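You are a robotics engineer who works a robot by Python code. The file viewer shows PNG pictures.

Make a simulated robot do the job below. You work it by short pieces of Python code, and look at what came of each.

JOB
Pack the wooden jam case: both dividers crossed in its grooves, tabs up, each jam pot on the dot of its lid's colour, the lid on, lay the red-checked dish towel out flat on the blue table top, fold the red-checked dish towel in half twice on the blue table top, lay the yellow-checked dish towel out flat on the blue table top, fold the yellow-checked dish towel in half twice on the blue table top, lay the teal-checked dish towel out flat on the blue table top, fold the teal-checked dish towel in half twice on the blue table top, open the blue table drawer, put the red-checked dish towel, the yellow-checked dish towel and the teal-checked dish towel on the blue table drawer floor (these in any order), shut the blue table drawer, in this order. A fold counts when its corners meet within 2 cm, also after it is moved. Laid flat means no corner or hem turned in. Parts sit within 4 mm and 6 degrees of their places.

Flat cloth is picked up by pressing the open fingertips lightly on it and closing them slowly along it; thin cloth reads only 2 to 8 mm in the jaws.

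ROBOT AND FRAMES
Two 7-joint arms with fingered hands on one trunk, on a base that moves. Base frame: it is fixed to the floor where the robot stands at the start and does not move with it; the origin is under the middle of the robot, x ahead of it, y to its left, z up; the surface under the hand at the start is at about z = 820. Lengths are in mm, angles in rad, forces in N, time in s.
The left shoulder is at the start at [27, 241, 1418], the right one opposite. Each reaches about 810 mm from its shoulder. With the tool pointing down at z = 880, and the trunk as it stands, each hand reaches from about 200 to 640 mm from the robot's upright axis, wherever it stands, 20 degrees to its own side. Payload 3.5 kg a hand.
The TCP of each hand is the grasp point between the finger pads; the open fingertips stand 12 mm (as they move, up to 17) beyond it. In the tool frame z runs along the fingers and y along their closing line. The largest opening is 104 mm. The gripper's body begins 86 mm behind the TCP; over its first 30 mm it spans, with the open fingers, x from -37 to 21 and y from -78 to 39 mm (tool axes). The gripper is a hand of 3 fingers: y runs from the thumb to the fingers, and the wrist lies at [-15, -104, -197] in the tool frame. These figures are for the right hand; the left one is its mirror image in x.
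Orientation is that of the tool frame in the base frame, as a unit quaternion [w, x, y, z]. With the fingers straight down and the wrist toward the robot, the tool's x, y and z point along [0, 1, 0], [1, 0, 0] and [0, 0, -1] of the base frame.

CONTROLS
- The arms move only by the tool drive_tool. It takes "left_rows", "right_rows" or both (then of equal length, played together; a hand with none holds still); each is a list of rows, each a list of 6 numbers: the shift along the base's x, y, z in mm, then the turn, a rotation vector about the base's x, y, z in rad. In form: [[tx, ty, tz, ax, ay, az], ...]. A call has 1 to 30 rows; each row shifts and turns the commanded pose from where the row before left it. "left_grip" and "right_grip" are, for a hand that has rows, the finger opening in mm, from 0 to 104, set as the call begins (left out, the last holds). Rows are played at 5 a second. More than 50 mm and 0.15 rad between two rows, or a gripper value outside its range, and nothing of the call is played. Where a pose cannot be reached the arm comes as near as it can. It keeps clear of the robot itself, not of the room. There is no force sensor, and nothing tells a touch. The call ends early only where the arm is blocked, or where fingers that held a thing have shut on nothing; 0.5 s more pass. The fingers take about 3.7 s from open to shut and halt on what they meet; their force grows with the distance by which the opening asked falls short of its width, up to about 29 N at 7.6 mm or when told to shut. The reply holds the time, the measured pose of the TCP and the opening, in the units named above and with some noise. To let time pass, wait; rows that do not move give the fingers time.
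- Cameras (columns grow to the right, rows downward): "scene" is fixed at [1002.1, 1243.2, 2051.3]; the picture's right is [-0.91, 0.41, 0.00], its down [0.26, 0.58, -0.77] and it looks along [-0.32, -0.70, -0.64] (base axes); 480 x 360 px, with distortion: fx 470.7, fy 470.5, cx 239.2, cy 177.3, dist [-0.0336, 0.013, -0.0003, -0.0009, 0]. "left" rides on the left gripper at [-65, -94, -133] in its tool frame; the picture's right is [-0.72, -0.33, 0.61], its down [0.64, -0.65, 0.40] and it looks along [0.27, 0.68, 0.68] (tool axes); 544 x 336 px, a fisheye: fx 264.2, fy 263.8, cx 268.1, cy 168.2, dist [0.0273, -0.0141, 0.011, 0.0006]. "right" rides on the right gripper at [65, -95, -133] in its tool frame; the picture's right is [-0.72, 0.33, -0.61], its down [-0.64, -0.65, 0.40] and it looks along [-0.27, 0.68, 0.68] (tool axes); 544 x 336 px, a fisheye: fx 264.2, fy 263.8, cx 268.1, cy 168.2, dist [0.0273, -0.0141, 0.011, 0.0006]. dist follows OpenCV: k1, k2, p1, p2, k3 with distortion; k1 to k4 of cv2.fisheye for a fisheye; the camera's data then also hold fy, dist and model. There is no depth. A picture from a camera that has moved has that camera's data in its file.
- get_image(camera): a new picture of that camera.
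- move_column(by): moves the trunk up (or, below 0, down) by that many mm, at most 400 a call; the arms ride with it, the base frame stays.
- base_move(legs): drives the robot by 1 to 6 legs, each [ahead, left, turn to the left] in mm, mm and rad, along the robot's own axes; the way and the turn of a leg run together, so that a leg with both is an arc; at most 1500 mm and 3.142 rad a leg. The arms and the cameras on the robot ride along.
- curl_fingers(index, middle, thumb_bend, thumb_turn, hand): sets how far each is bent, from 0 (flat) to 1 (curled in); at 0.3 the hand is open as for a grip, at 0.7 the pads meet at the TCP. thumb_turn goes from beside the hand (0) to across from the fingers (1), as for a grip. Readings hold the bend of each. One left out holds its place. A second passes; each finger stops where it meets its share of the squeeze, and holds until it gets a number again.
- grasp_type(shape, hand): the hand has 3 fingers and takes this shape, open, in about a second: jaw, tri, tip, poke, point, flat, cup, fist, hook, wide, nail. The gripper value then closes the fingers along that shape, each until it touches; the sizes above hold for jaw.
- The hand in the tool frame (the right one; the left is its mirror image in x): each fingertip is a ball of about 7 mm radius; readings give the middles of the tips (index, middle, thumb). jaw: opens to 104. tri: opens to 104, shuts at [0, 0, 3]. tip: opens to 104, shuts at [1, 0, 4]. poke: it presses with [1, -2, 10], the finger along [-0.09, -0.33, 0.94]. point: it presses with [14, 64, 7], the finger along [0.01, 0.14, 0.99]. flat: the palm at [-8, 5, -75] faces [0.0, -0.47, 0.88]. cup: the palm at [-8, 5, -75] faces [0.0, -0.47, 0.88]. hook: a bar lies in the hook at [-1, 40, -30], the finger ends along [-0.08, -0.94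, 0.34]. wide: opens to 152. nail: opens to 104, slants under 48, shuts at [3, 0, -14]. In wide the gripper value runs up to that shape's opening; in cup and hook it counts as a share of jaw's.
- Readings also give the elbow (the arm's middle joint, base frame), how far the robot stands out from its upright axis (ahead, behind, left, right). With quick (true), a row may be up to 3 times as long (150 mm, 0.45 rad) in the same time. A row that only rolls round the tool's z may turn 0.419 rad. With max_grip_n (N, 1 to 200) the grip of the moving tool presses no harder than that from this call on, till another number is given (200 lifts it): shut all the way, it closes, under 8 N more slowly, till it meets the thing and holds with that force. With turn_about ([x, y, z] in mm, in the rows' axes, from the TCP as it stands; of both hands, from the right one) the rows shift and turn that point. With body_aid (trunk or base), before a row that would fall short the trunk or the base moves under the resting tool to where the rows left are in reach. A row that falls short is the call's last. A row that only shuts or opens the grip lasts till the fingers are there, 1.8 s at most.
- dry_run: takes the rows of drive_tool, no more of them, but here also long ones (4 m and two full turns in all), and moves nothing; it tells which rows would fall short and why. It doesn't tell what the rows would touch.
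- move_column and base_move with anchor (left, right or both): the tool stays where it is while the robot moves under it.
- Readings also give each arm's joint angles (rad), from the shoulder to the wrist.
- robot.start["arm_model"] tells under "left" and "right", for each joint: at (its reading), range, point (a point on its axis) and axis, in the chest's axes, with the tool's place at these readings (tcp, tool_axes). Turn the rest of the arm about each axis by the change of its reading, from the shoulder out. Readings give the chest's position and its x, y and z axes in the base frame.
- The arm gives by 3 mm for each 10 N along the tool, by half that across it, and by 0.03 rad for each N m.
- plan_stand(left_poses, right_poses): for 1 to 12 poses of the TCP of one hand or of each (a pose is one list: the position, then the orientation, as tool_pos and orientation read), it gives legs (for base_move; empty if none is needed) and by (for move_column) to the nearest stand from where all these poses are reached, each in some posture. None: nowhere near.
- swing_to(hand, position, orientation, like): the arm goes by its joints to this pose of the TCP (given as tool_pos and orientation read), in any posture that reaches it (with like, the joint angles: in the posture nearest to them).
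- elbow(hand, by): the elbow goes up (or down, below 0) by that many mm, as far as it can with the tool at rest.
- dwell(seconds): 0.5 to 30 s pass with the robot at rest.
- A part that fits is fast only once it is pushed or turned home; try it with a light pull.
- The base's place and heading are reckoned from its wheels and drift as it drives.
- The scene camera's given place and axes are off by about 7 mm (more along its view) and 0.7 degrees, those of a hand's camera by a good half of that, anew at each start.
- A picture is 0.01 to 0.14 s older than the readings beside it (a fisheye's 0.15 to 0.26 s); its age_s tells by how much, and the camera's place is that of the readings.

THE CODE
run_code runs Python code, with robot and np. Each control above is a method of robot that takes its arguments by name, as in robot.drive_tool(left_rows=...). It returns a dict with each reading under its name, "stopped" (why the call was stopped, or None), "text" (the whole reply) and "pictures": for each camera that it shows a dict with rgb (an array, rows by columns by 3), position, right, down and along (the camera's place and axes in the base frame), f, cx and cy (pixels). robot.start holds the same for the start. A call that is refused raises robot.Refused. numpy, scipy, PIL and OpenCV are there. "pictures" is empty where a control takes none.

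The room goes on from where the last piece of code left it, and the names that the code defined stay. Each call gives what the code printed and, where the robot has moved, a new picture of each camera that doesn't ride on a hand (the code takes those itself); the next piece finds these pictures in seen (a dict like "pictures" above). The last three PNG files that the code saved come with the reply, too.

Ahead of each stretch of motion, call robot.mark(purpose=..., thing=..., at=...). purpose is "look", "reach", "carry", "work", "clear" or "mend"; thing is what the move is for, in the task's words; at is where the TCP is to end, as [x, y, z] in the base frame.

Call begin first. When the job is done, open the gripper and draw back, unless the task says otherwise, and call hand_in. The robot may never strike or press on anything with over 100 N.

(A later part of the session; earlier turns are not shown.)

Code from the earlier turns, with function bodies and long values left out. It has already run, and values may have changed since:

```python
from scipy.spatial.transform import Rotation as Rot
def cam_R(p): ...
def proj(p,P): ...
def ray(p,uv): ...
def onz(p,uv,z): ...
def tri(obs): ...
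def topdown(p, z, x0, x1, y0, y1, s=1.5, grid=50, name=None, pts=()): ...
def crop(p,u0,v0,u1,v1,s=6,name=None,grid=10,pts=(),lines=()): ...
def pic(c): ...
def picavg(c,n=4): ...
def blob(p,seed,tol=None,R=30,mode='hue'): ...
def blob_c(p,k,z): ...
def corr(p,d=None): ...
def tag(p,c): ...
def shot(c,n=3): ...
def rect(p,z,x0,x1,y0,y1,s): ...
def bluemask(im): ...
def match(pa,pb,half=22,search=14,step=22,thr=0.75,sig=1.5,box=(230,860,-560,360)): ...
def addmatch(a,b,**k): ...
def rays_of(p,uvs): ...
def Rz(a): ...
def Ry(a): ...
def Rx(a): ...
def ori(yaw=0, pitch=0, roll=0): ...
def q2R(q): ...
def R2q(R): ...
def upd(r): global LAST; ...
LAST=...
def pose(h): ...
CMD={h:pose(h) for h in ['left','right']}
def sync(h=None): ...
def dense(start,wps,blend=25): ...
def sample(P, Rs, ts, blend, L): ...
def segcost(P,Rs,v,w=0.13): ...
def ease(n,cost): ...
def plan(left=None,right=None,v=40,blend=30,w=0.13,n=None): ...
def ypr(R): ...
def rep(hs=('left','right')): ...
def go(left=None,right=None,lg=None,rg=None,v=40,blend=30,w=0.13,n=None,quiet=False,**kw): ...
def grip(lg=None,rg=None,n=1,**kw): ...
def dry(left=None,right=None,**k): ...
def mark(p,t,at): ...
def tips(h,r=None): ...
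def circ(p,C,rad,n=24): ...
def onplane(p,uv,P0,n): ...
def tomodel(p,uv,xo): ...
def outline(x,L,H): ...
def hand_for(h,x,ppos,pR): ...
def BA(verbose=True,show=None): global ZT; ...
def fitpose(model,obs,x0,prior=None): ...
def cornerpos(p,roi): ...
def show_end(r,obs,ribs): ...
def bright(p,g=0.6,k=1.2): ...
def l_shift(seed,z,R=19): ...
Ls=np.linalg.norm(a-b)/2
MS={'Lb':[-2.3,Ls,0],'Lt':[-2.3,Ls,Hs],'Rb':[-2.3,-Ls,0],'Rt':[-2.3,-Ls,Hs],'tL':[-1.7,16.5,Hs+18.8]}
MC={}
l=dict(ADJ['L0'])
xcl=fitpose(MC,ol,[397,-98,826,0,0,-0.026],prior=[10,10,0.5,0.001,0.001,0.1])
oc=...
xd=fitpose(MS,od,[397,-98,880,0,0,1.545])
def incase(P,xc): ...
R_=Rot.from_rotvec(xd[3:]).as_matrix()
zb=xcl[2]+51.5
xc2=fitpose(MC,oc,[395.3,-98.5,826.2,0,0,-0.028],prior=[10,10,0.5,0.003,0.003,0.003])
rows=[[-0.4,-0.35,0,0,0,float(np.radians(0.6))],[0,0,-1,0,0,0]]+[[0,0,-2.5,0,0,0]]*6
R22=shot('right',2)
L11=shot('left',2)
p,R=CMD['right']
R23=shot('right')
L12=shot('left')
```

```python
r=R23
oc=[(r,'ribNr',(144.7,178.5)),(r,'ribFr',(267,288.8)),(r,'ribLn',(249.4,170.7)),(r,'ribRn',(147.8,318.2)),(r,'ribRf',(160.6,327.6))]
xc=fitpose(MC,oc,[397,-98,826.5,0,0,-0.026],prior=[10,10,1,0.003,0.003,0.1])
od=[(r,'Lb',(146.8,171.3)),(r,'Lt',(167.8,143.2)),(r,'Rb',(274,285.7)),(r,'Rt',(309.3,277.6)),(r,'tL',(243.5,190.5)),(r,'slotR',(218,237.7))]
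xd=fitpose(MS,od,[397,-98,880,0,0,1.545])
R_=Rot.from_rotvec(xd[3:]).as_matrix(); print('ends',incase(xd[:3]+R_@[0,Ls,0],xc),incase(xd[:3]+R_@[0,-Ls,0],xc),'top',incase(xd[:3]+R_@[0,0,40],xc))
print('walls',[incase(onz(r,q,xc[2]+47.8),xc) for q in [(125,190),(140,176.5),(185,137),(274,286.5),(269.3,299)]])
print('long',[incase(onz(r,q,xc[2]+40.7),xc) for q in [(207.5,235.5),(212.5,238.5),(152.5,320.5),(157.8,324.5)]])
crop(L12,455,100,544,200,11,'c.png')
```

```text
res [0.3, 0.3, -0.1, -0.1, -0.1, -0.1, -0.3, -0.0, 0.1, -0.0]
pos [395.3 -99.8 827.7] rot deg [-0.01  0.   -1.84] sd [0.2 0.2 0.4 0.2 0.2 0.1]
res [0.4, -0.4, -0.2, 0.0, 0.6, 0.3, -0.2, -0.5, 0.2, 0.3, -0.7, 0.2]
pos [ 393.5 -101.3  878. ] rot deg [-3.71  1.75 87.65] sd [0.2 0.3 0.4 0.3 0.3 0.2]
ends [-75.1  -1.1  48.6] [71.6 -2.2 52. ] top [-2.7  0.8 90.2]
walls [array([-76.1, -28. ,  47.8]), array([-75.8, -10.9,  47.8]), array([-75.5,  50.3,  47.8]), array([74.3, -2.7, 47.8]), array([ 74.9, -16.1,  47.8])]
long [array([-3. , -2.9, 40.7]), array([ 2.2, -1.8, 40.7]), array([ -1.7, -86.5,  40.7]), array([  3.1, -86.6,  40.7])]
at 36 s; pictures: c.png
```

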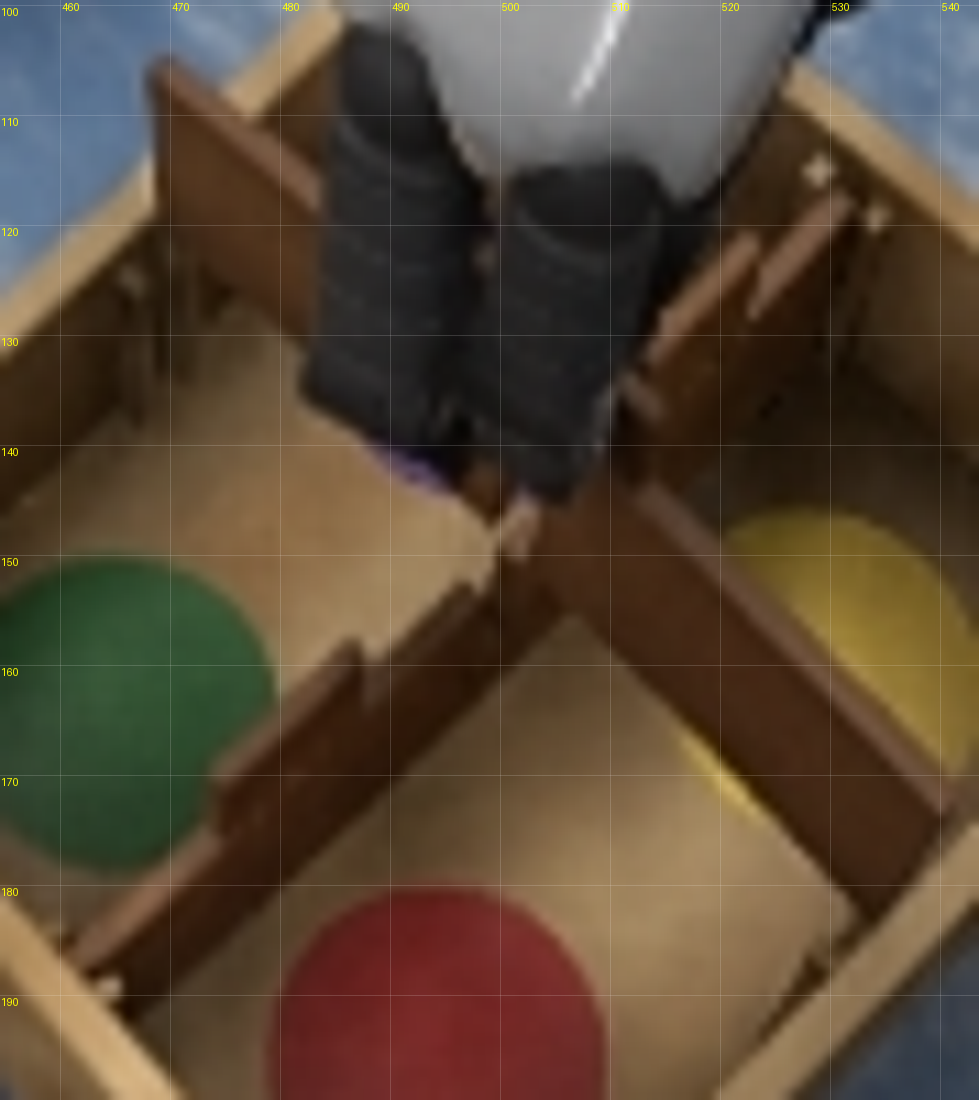

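```python
Rc=Rot.from_rotvec(xc[3:]).as_matrix(); Ro=Rot.from_rotvec(xd[3:]).as_matrix()
H0=CMD['right']
def div_target(c,tilt):
    Rt=Rc@Ry(-tilt)@Rz(90); D=Rt@Ro.T
    return xc[:3]+Rc@np.array(c,float)+D@(H0[0]-xd[:3]), D@H0[1]
def runposes(h,ps,**kw):
    ps=[CMD[h]]+list(ps)
    rows=[[float(x) for x in np.r_[b[0]-a[0],Rot.from_matrix(b[1]@a[1].T).as_rotvec()]] for a,b in zip(ps[:-1],ps[1:])]
    r=upd(robot.drive_tool(**{h+'_rows':rows},**kw)); CMD[h]=ps[-1]; print('t',r['t'],r['stopped']); rep([h]); 
    if r['stopped']: sync(h)
    return r
A=div_target([0.2,0,51],1.5); B=div_target([0.2,0,47.8],1.5); C=div_target([-1.1,0,47.6],1.5); E=div_target([-1.1,0,45.0],0)
runposes('right',[A,A,B,B,C,C,E])
R24=shot('right'); L13=shot('left')
crop(bright(R24,0.8,1.1),125,130,195,200,14,'a.png'); crop(bright(R24,0.8,1.1),235,250,320,300,14,'b.png'); crop(bright(R24,0.8,1.1),135,150,275,336,7,'c.png')
```

```text
t 37.6 None
right [395.4 -99.8 925.4] [93.8  6.5 -0.4] w 0.0 err [-0.8  0.6 -0.7] [ 0.1  0.2 -0.2] q [0.61, 0.51, -1.02, 1.3, 1.55, -0.99, -1.32] elb [193.0, -367.0, 1198.0]
at 38 s; pictures: scene, a.png, b.png, c.png
```

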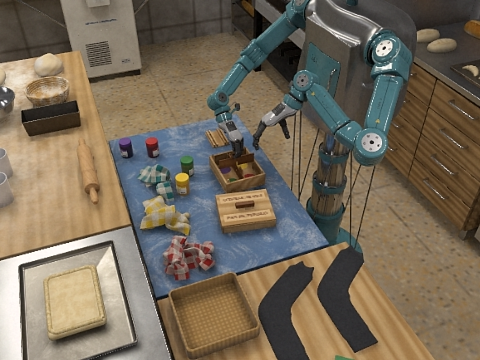

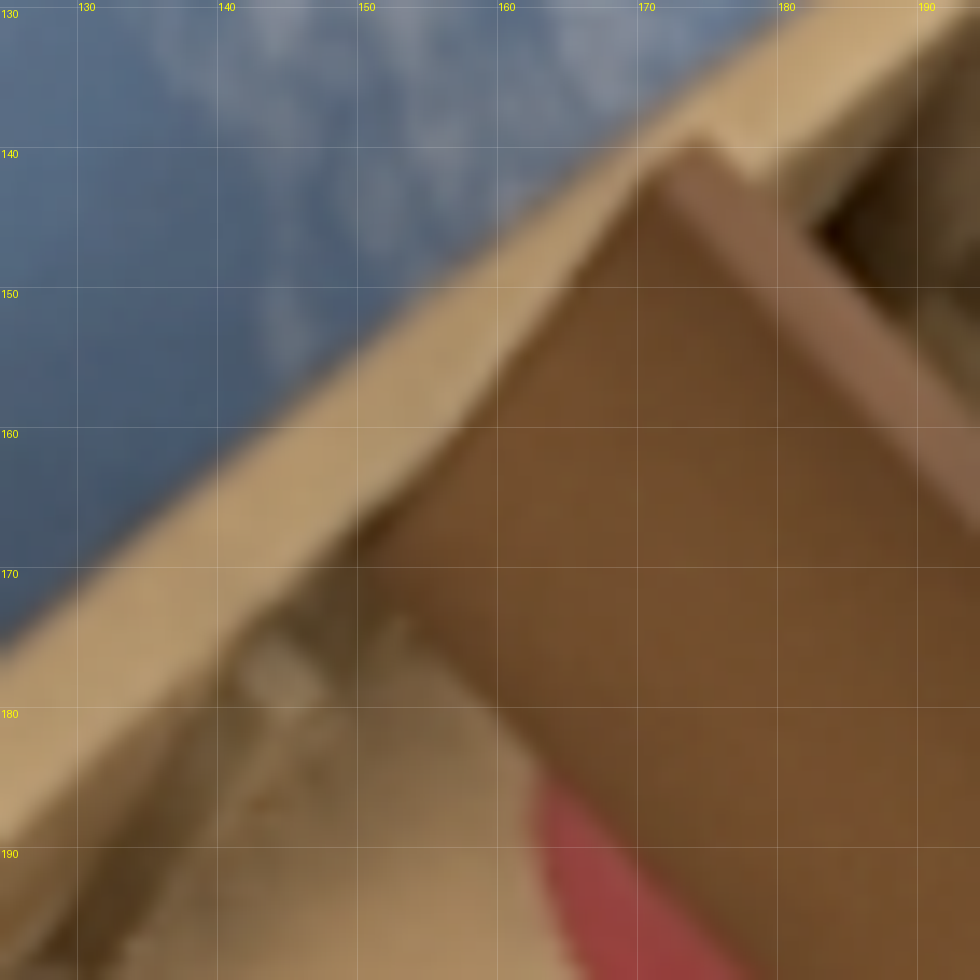

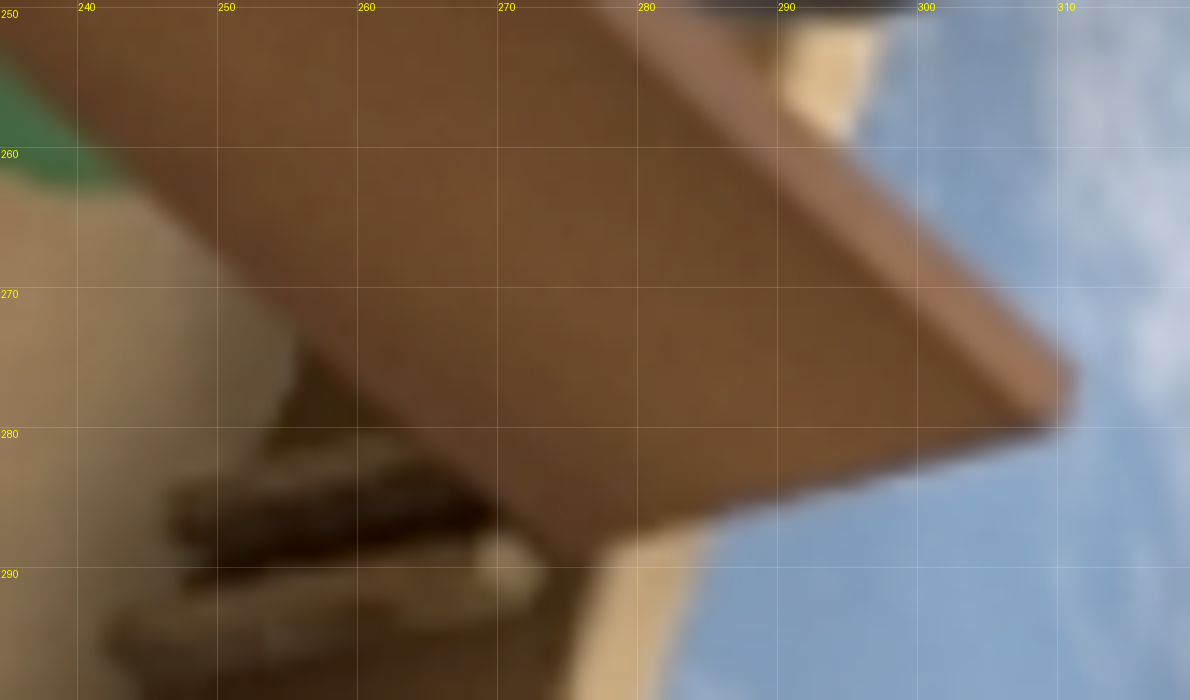

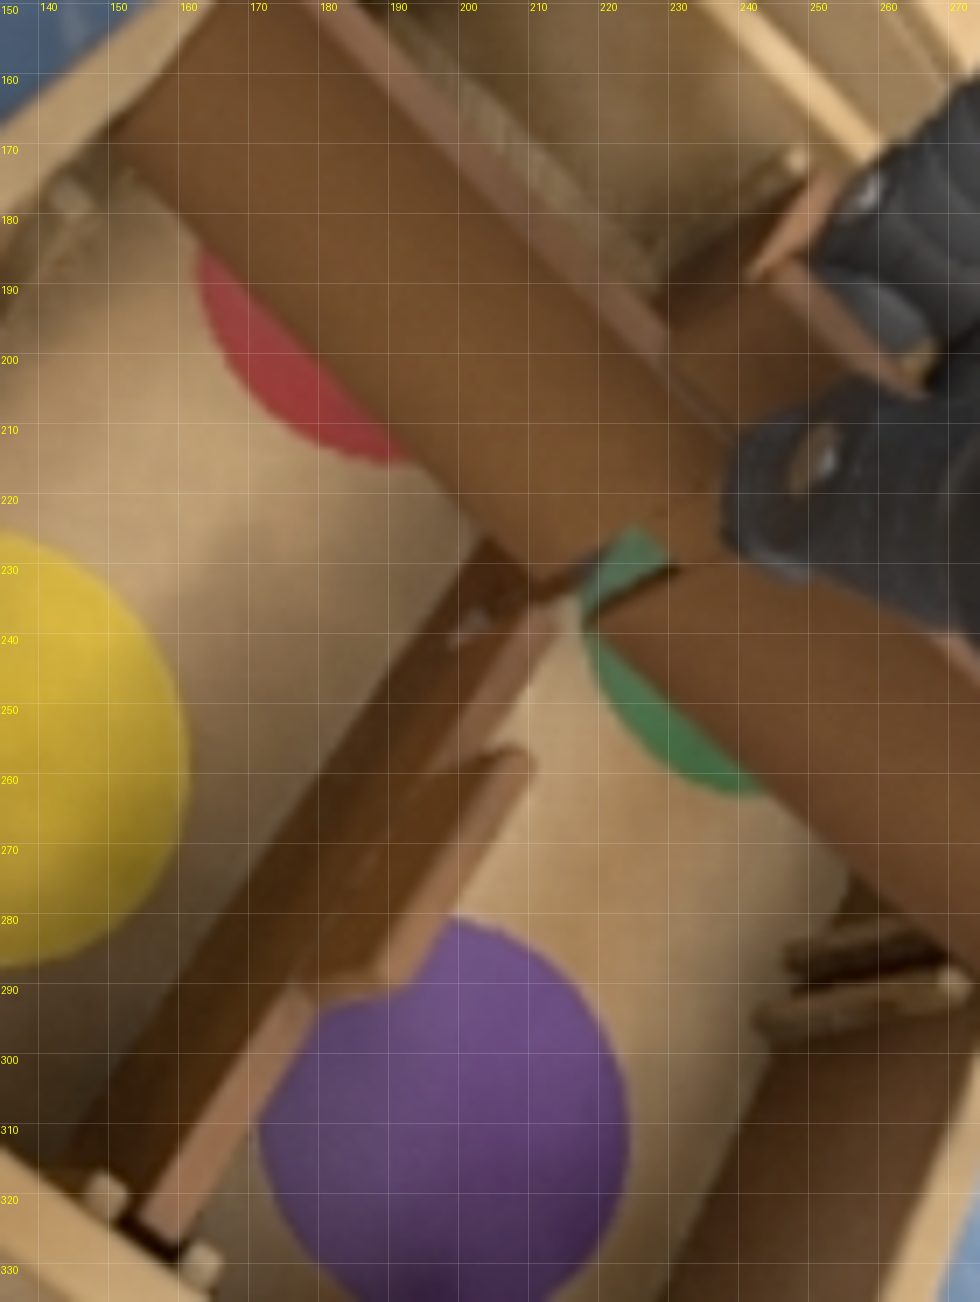

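```python
r=R24
oc=[(r,'ribNr',(144.5,177.8)),(r,'ribFr',(270.7,290.2)),(r,'ribLn',(248.3,172.3)),(r,'ribRn',(149.6,320.4)),(r,'ribRf',(163.2,330))]
xc=fitpose(MC,oc,[397,-98,827,0,0,-0.026],prior=[10,10,1,0.003,0.003,0.1])
od=[(r,'Lb',(149.5,168.5)),(r,'Lt',(170.7,142.3)),(r,'Rb',(274.5,289.5)),(r,'Rt',(310,280.5)),(r,'tL',(244.5,190)),(r,'slotR',(218.3,239))]
xd=fitpose(MS,od,[397,-98,880,0,0,1.545])
R_=Rot.from_rotvec(xd[3:]).as_matrix(); print('ends',incase(xd[:3]+R_@[0,Ls,0],xc),incase(xd[:3]+R_@[0,-Ls,0],xc),'top',incase(xd[:3]+R_@[0,0,40],xc))
print('walls',[incase(onz(r,q,xc[2]+47.8),xc) for q in [(125,190),(141,174),(185,137),(277.5,289),(274.5,299)]])
crop(L13,455,100,544,200,11,'c.png')
```

```text
res [0.3, 0.3, -0.0, -0.3, 0.1, -0.2, -0.3, -0.0, -0.0, 0.2]
pos [395.4 -99.8 827.3] rot deg [-0.07  0.02 -1.75] sd [0.2 0.3 0.4 0.2 0.2 0.1]
res [0.4, 0.9, -0.3, -0.9, 0.3, -0.1, -0.4, 0.1, 0.3, 0.3, -0.3, -0.3]
pos [ 394.6 -100.4  874.1] rot deg [-4.20e-01 -7.00e-02  8.57e+01] sd [0.2 0.3 0.4 0.3 0.3 0.2]
ends [-74.1   2.6  46.4] [72.5 -4.  47.2] top [-1.  -0.6 86.8]
walls [array([-75.1, -28.9,  47.7]), array([-75.9,  -9.5,  47.8]), array([-75.5,  51.6,  47.8]), array([74.6, -4.5, 47.8]), array([ 75.3, -14.8,  47.8])]
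at 38 s; pictures: c.png
```

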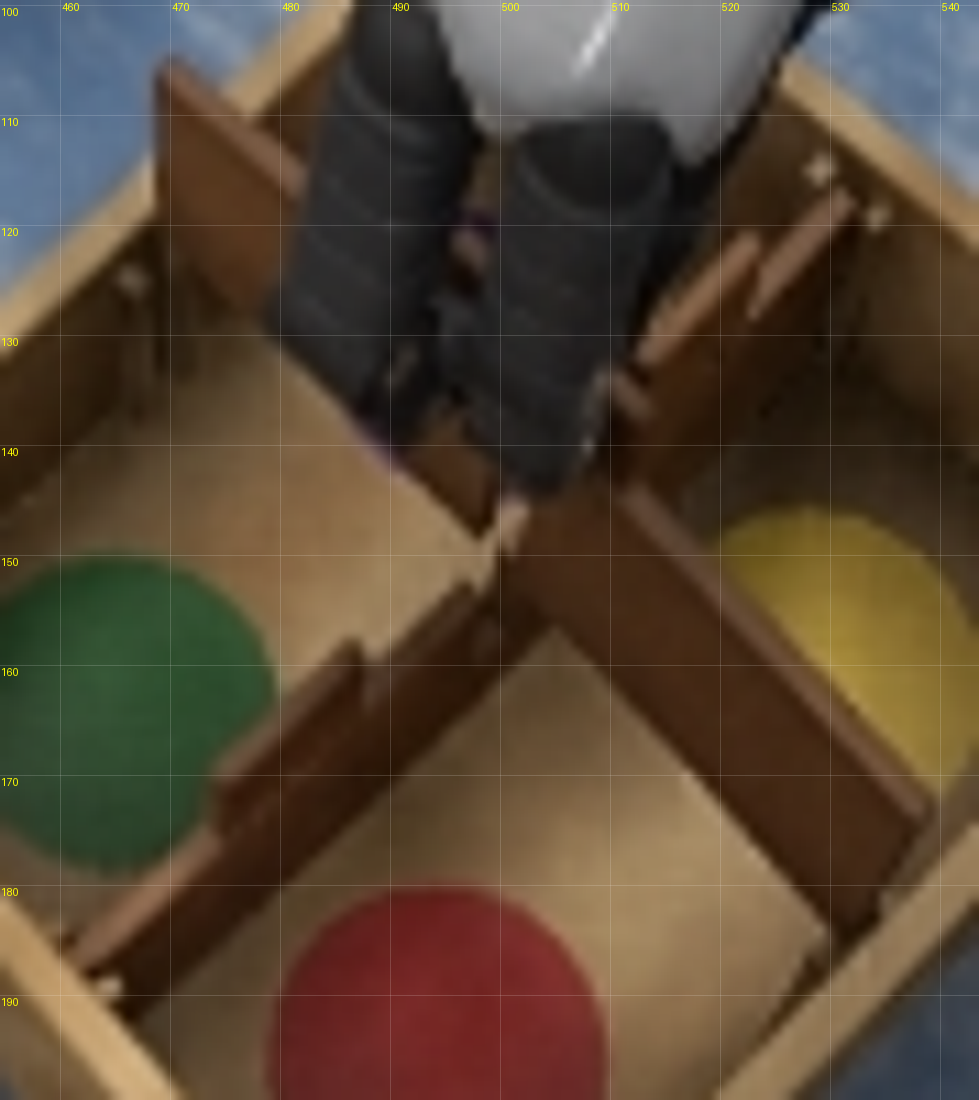

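```python
zb=xcl[2]+46.8
for n,uv,z in [('near bot (left face)',(531.3,185),zb),('near top',(538.3,173.3),zb+40.6),('far top',(468.2,106.5),zb+40.6),('slot far side bot',(498,148.7),zb)]:
    print(n,incase(onz(l,uv,z),xcl))
Rc=Rot.from_rotvec(xc[3:]).as_matrix(); Ro=Rot.from_rotvec(xd[3:]).as_matrix(); H0=CMD['right']
A=div_target([-0.7,0,46.3],0); B=div_target([-0.7,0,44.8],0)
runposes('right',[A,B])
R25=shot('right'); L14=shot('left')
crop(bright(R25,0.8,1.1),125,130,195,200,14,'a.png'); crop(bright(R25,0.8,1.1),235,250,320,300,14,'b.png'); crop(bright(R25,0.8,1.1),135,150,275,336,7,'c.png')
```

```text
near bot (left face) [-74.1   4.9  46.8]
near top [-73.9   3.6  87.4]
far top [72.5 -0.4 87.4]
slot far side bot [ 2.8  1.9 46.8]
t 38.5 None
right [395.8 -99.8 923.5] [96.4  6.6 -0.3] w 0.0 err [-0.8 -0.1 -0.6] [ 0.   0.1 -0.1] q [0.63, 0.49, -1.02, 1.25, 1.57, -1.03, -1.38] elb [198.0, -361.0, 1198.0]
at 38 s; pictures: scene, a.png, b.png, c.png
```

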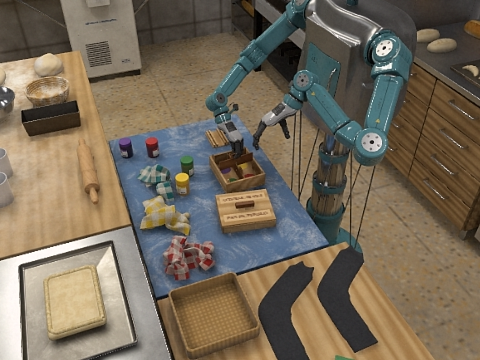

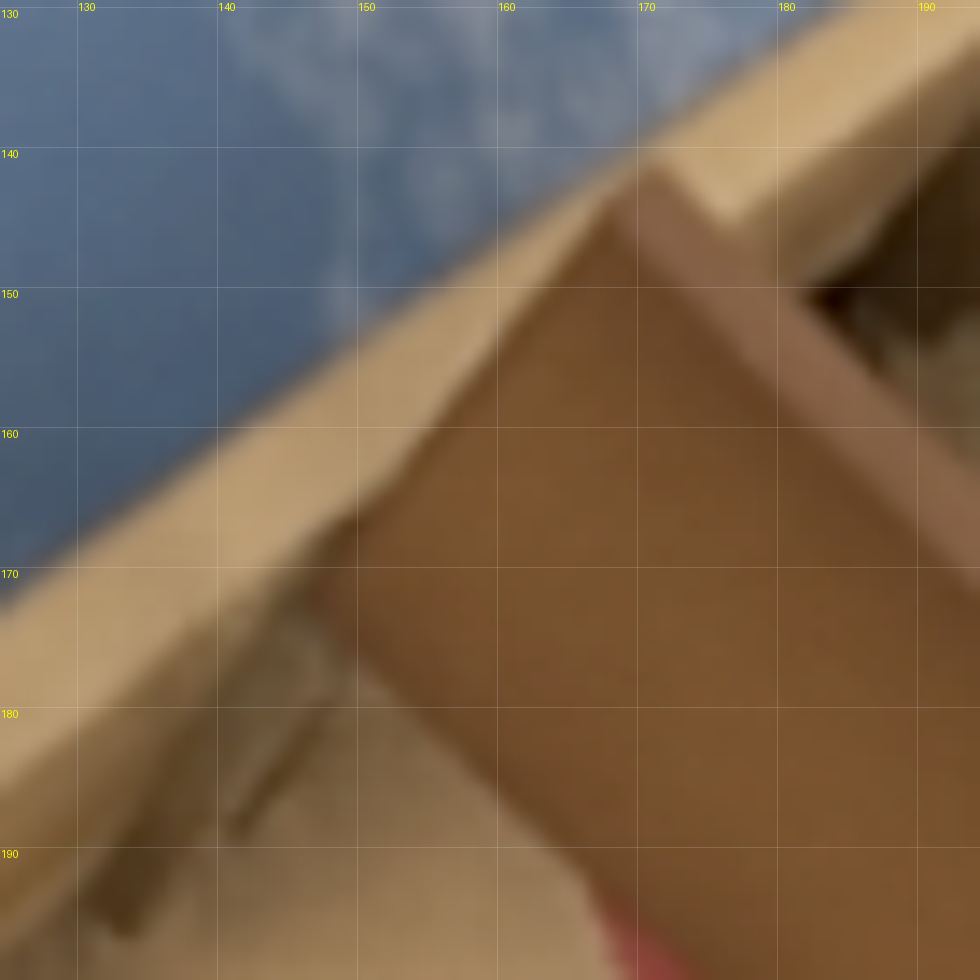

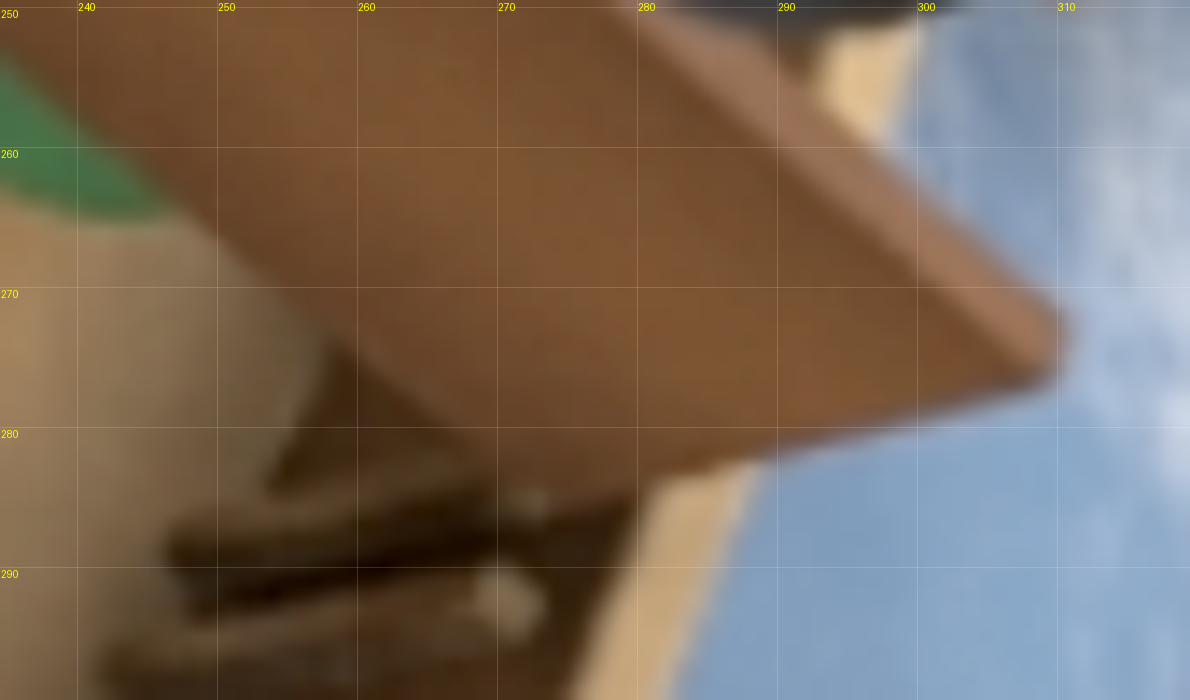

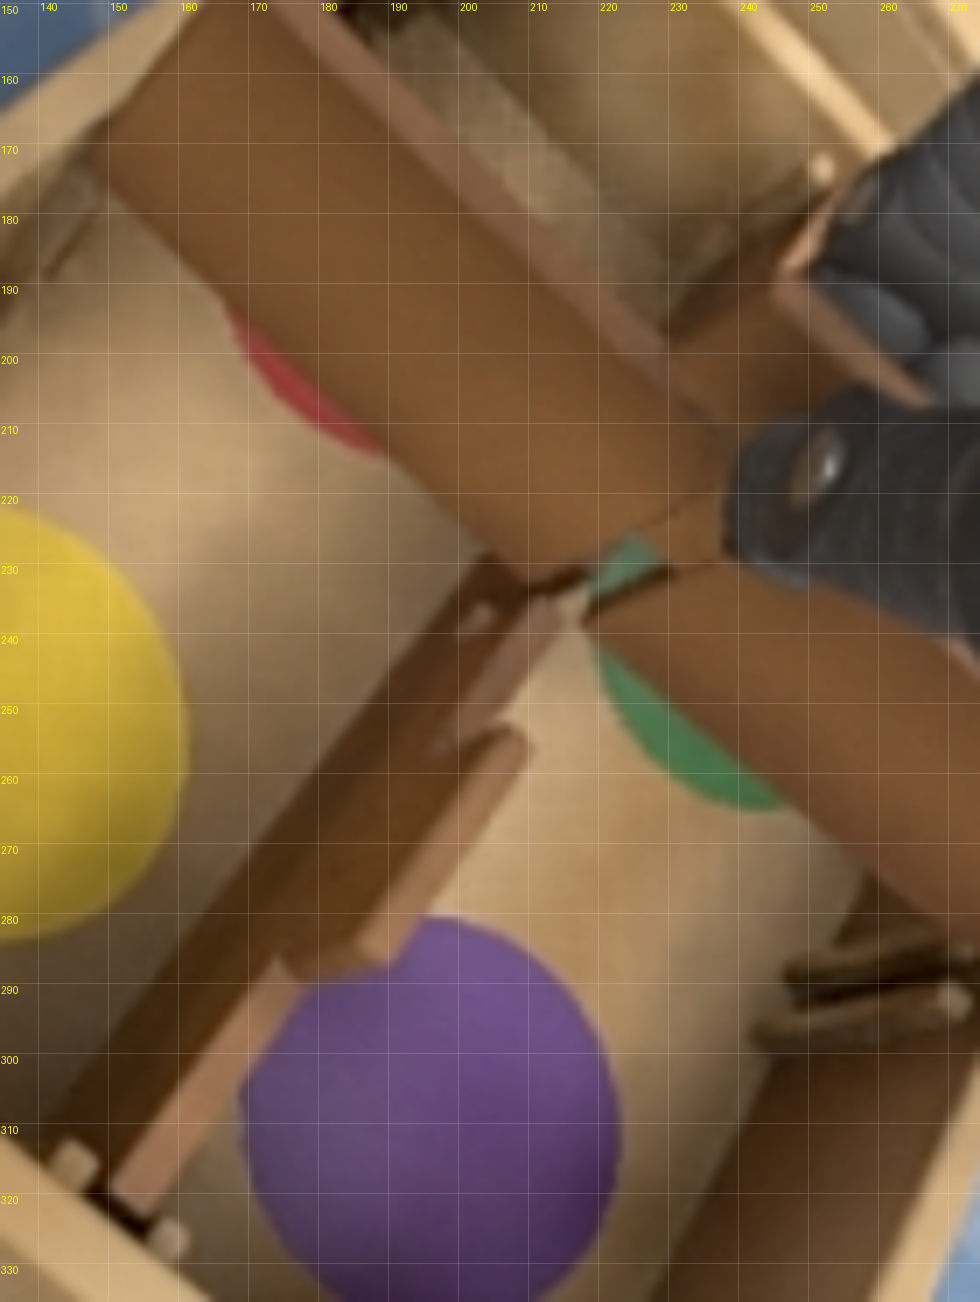

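```python
r=R25
oc=[(r,'ribNr',(145.5,174.5)),(r,'ribFr',(270.9,292.5)),(r,'ribLn',(252,173.5)),(r,'ribRn',(145.1,316)),(r,'ribRf',(158.3,326.8))]
xc=fitpose(MC,oc[1:],[395.4,-99.8,827.3,0,0,-0.03],prior=[3,3,1,0.003,0.003,0.01])
od=[(r,'Lb',(146.3,172)),(r,'Lt',(167.8,144.7)),(r,'Rb',(274,286.3)),(r,'Rt',(309,277.4)),(r,'tL',(244.5,191.5)),(r,'slotR',(218,238.7))]
xd=fitpose(MS,od,[397,-98,880,0,0,1.545])
R_=Rot.from_rotvec(xd[3:]).as_matrix(); print('ends',incase(xd[:3]+R_@[0,Ls,0],xc),incase(xd[:3]+R_@[0,-Ls,0],xc),'top',incase(xd[:3]+R_@[0,0,40],xc))
print(proj(r,xc[:3]+Rot.from_rotvec(xc[3:]).as_matrix()@np.array(MC['ribNr'])))
crop(L14,455,100,544,200,11,'c.png')
```

```text
res [-0.1, -0.2, 0.1, 0.2, -0.3, 0.0, 0.3, 0.1]
pos [394.9 -99.9 827.6] rot deg [ 0.   -0.01 -1.8 ] sd [0.3 0.3 0.5 0.2 0.2 0.1]
res [0.4, 0.1, 0.0, -0.3, 0.4, -0.0, 0.1, -0.2, -0.0, 0.4, -0.8, 0.1]
pos [ 394.4 -100.4  870.7] rot deg [-1.00e-02  1.12e+00  9.14e+01] sd [0.2 0.3 0.4 0.4 0.3 0.2]
ends [-73.8  -4.6  44.1] [72.7  3.6 42.2] top [-0.   0.1 83.1]
[147.66889902 174.0327644 ]
at 38 s; pictures: c.png
```

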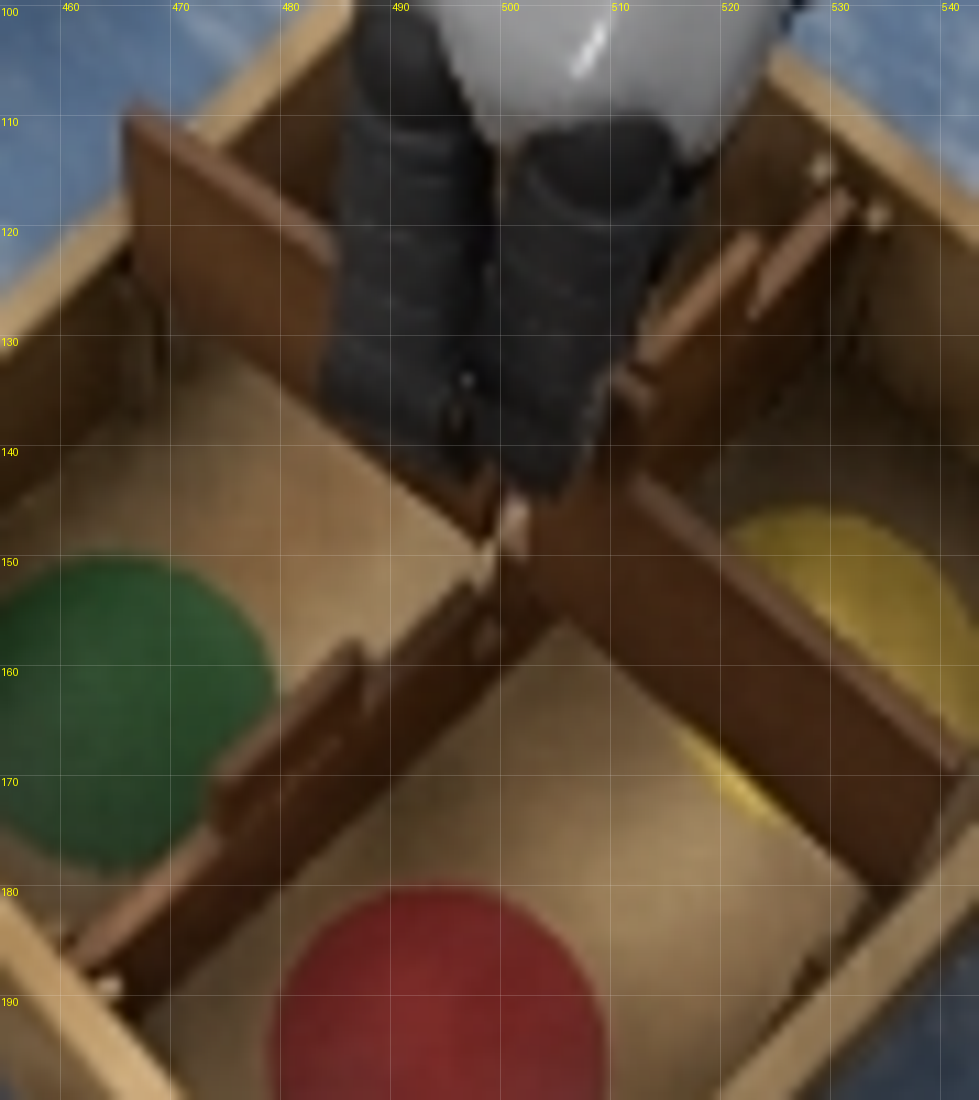

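```python
Rc=Rot.from_rotvec(xc[3:]).as_matrix(); Ro=Rot.from_rotvec(xd[3:]).as_matrix(); H0=CMD['right']
A=div_target([-0.7,-0.1,44.6],0); print(A[0],ypr(A[1]))
mid=((H0[0]+A[0])/2+[0,0,0.5],Rz(-1.4)@H0[1])
runposes('right',[mid,A])
R26=shot('right'); L15=shot('left')
crop(bright(R26,0.8,1.1),125,130,195,200,14,'a.png'); crop(bright(R26,0.8,1.1),235,250,320,300,14,'b.png'); crop(bright(R26,0.8,1.1),135,150,275,336,7,'c.png')
```

```text
[ 395.81685937 -100.14620506  925.55749536] [93.4  7.3 -1.1]
t 39.3 None
right [ 394.8 -100.   925.5] [93.4  7.2 -1.2] w 0.0 err [-1.   0.1 -0.1] [-0.1 -0.1 -0. ] q [0.6, 0.52, -1.01, 1.31, 1.55, -0.98, -1.33] elb [189.0, -369.0, 1197.0]
at 39 s; pictures: scene, a.png, b.png, c.png
```

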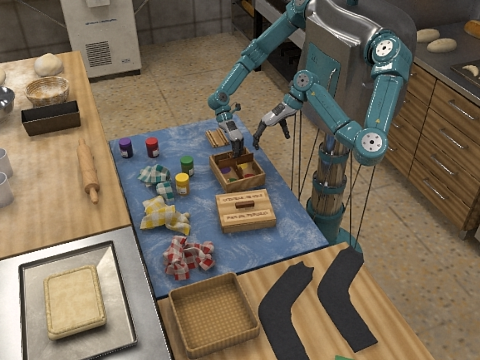

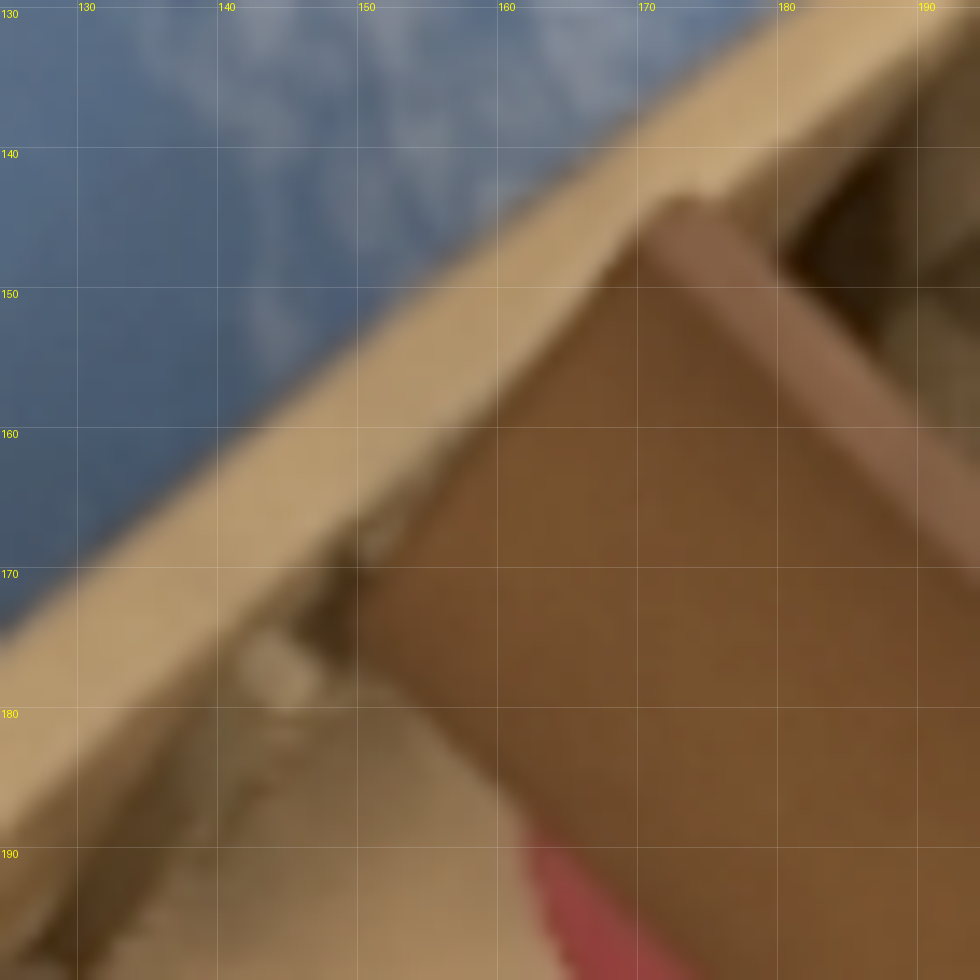

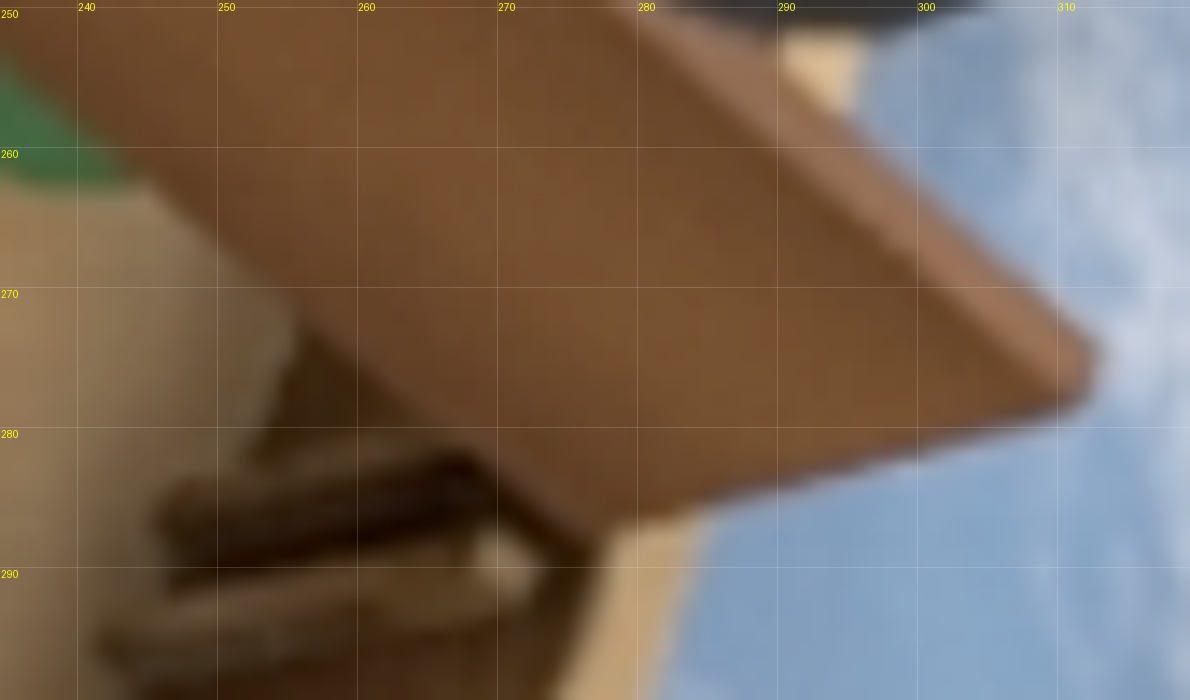

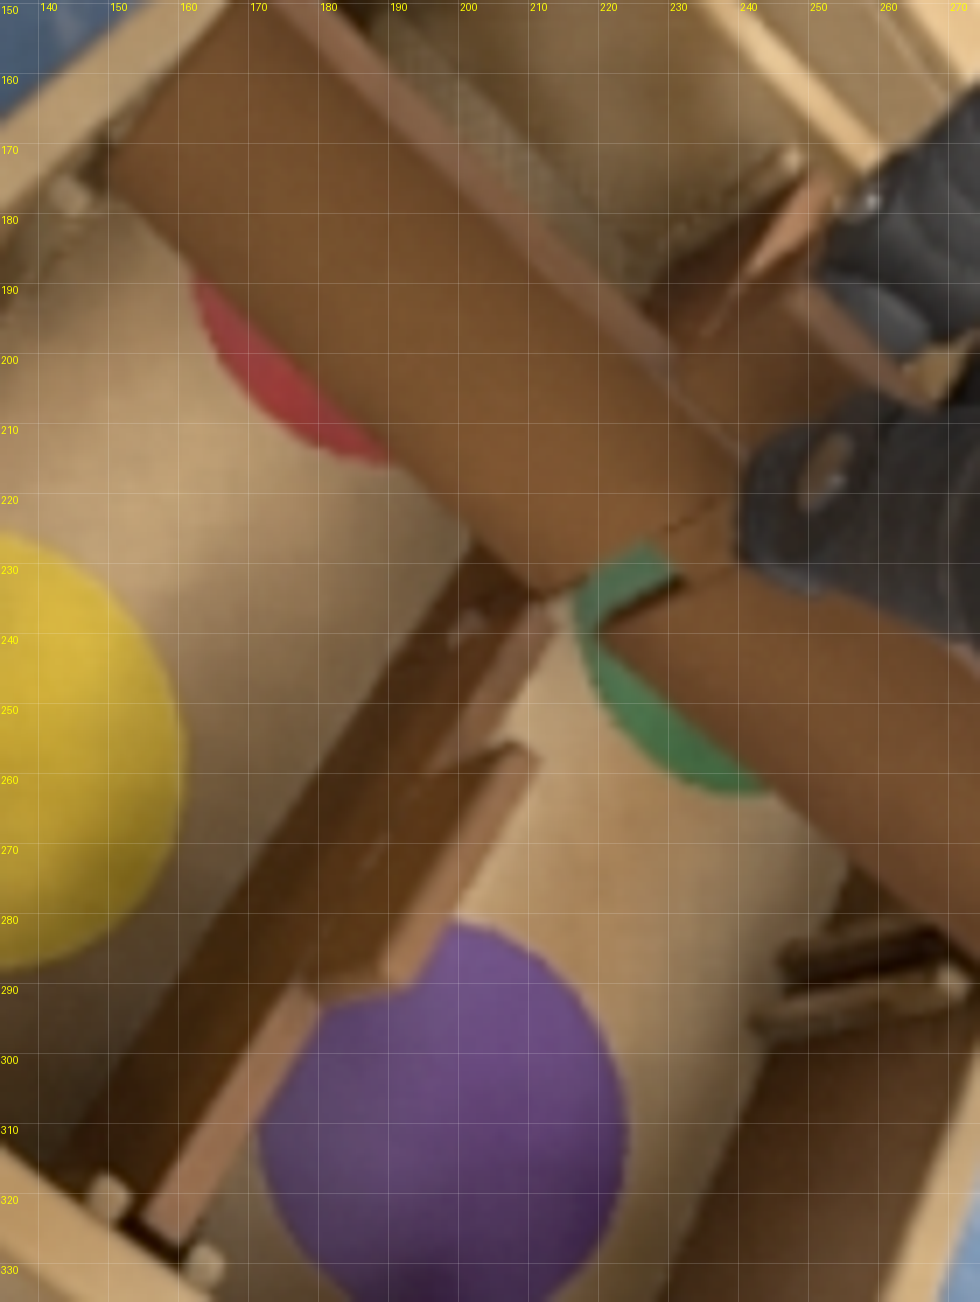

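```python
r=R26
oc=[(r,'ribNr',(144.3,177.3)),(r,'ribFr',(270.7,289.9)),(r,'ribLn',(247.8,172.2)),(r,'ribRn',(149.8,320.6)),(r,'ribRf',(163.7,330.4))]
xc=fitpose(MC,oc,[395.4,-99.8,827.3,0,0,-0.03],prior=[3,3,1,0.003,0.003,0.01])
od=[(r,'Lb',(149.3,174.5)),(r,'Lt',(170,146.7)),(r,'Rb',(276.5,288.7)),(r,'Rt',(311.5,278.9)),(r,'tL',(246.5,192.5)),(r,'slotR',(219.7,240.3))]
xd=fitpose(MS,od,[397,-98,880,0,0,1.545])
R_=Rot.from_rotvec(xd[3:]).as_matrix(); print('ends',incase(xd[:3]+R_@[0,Ls,0],xc),incase(xd[:3]+R_@[0,-Ls,0],xc),'top',incase(xd[:3]+R_@[0,0,40],xc))
print(LAST['right_fingertips'])
crop(L15,455,100,544,200,11,'c.png')
```

```text
res [0.4, 0.0, -0.3, -0.1, -0.2, -0.1, -0.1, 0.1, 0.0, 0.1]
pos [394.9 -99.6 828. ] rot deg [ 0.   -0.07 -2.03] sd [0.2 0.3 0.4 0.2 0.2 0.1]
res [0.0, -0.1, 0.2, -0.4, 0.3, -0.2, -0.1, -0.2, -0.3, 0.3, -0.2, 0.6]
pos [396.8 -99.8 872.5] rot deg [-1.4  -0.41 87.34] sd [0.2 0.3 0.4 0.3 0.3 0.2]
ends [-71.4   0.6  43.1] [75.3 -1.  46. ] top [ 1.2  0.2 84.6]
[[5.1, 6.9, 3.9], [-14.2, 5.1, 4.5], [-1.0, -7.4, 1.5]]
at 39 s; pictures: c.png
```

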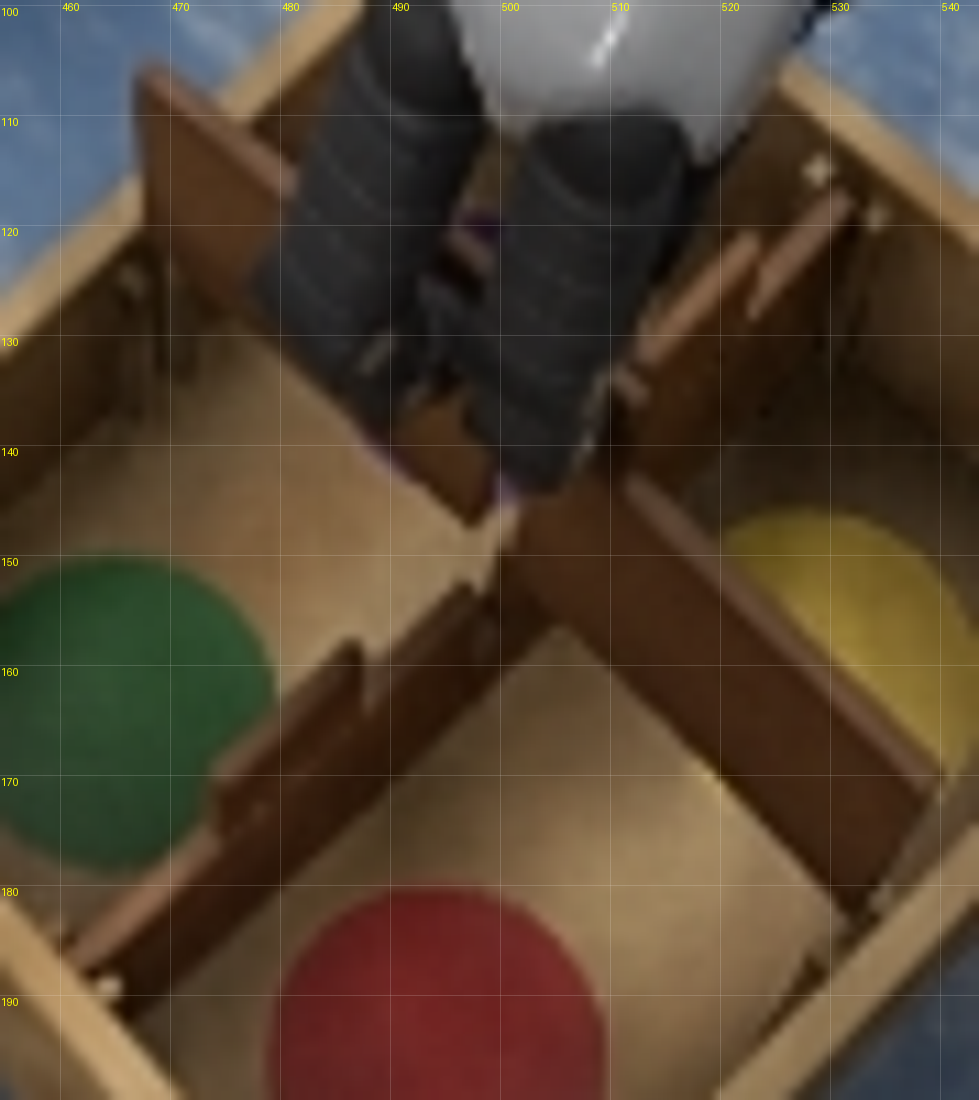

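```python
p,R=CMD['right']
mark('carry','short divider',p+[-1.5,0,-45])
runposes('right',[(p+[-1.3,0.2,-1],Rz(0.4)@R),(p+[-1.7,0.2,-3.5],Rz(0.5)@R),(p+[-1.7,0.2,-6],Rz(0.5)@R),(p+[-1.7,0.2,-9],Rz(0.5)@R)])
R27=shot('right',2); L16=shot('left',2)
print(LAST['right_fingertips'])
crop(bright(R27,0.8,1.1),110,120,350,320,6,'b.png'); crop(L16,455,100,544,200,9,'c.png')
```

```text
t 40.4 None
right [393.5 -99.7 915.7] [93.9  7.3 -1.1] w 0.0 err [-0.6  0.2 -0.9] [ 0.   0.1 -0. ] q [0.59, 0.5, -1.0, 1.27, 1.56, -0.97, -1.37] elb [189.0, -365.0, 1194.0]
[[5.1, 6.9, 3.9], [-12.1, 6.5, 3.6], [-1.0, -7.4, 1.5]]
at 40 s; pictures: scene, b.png, c.png
```

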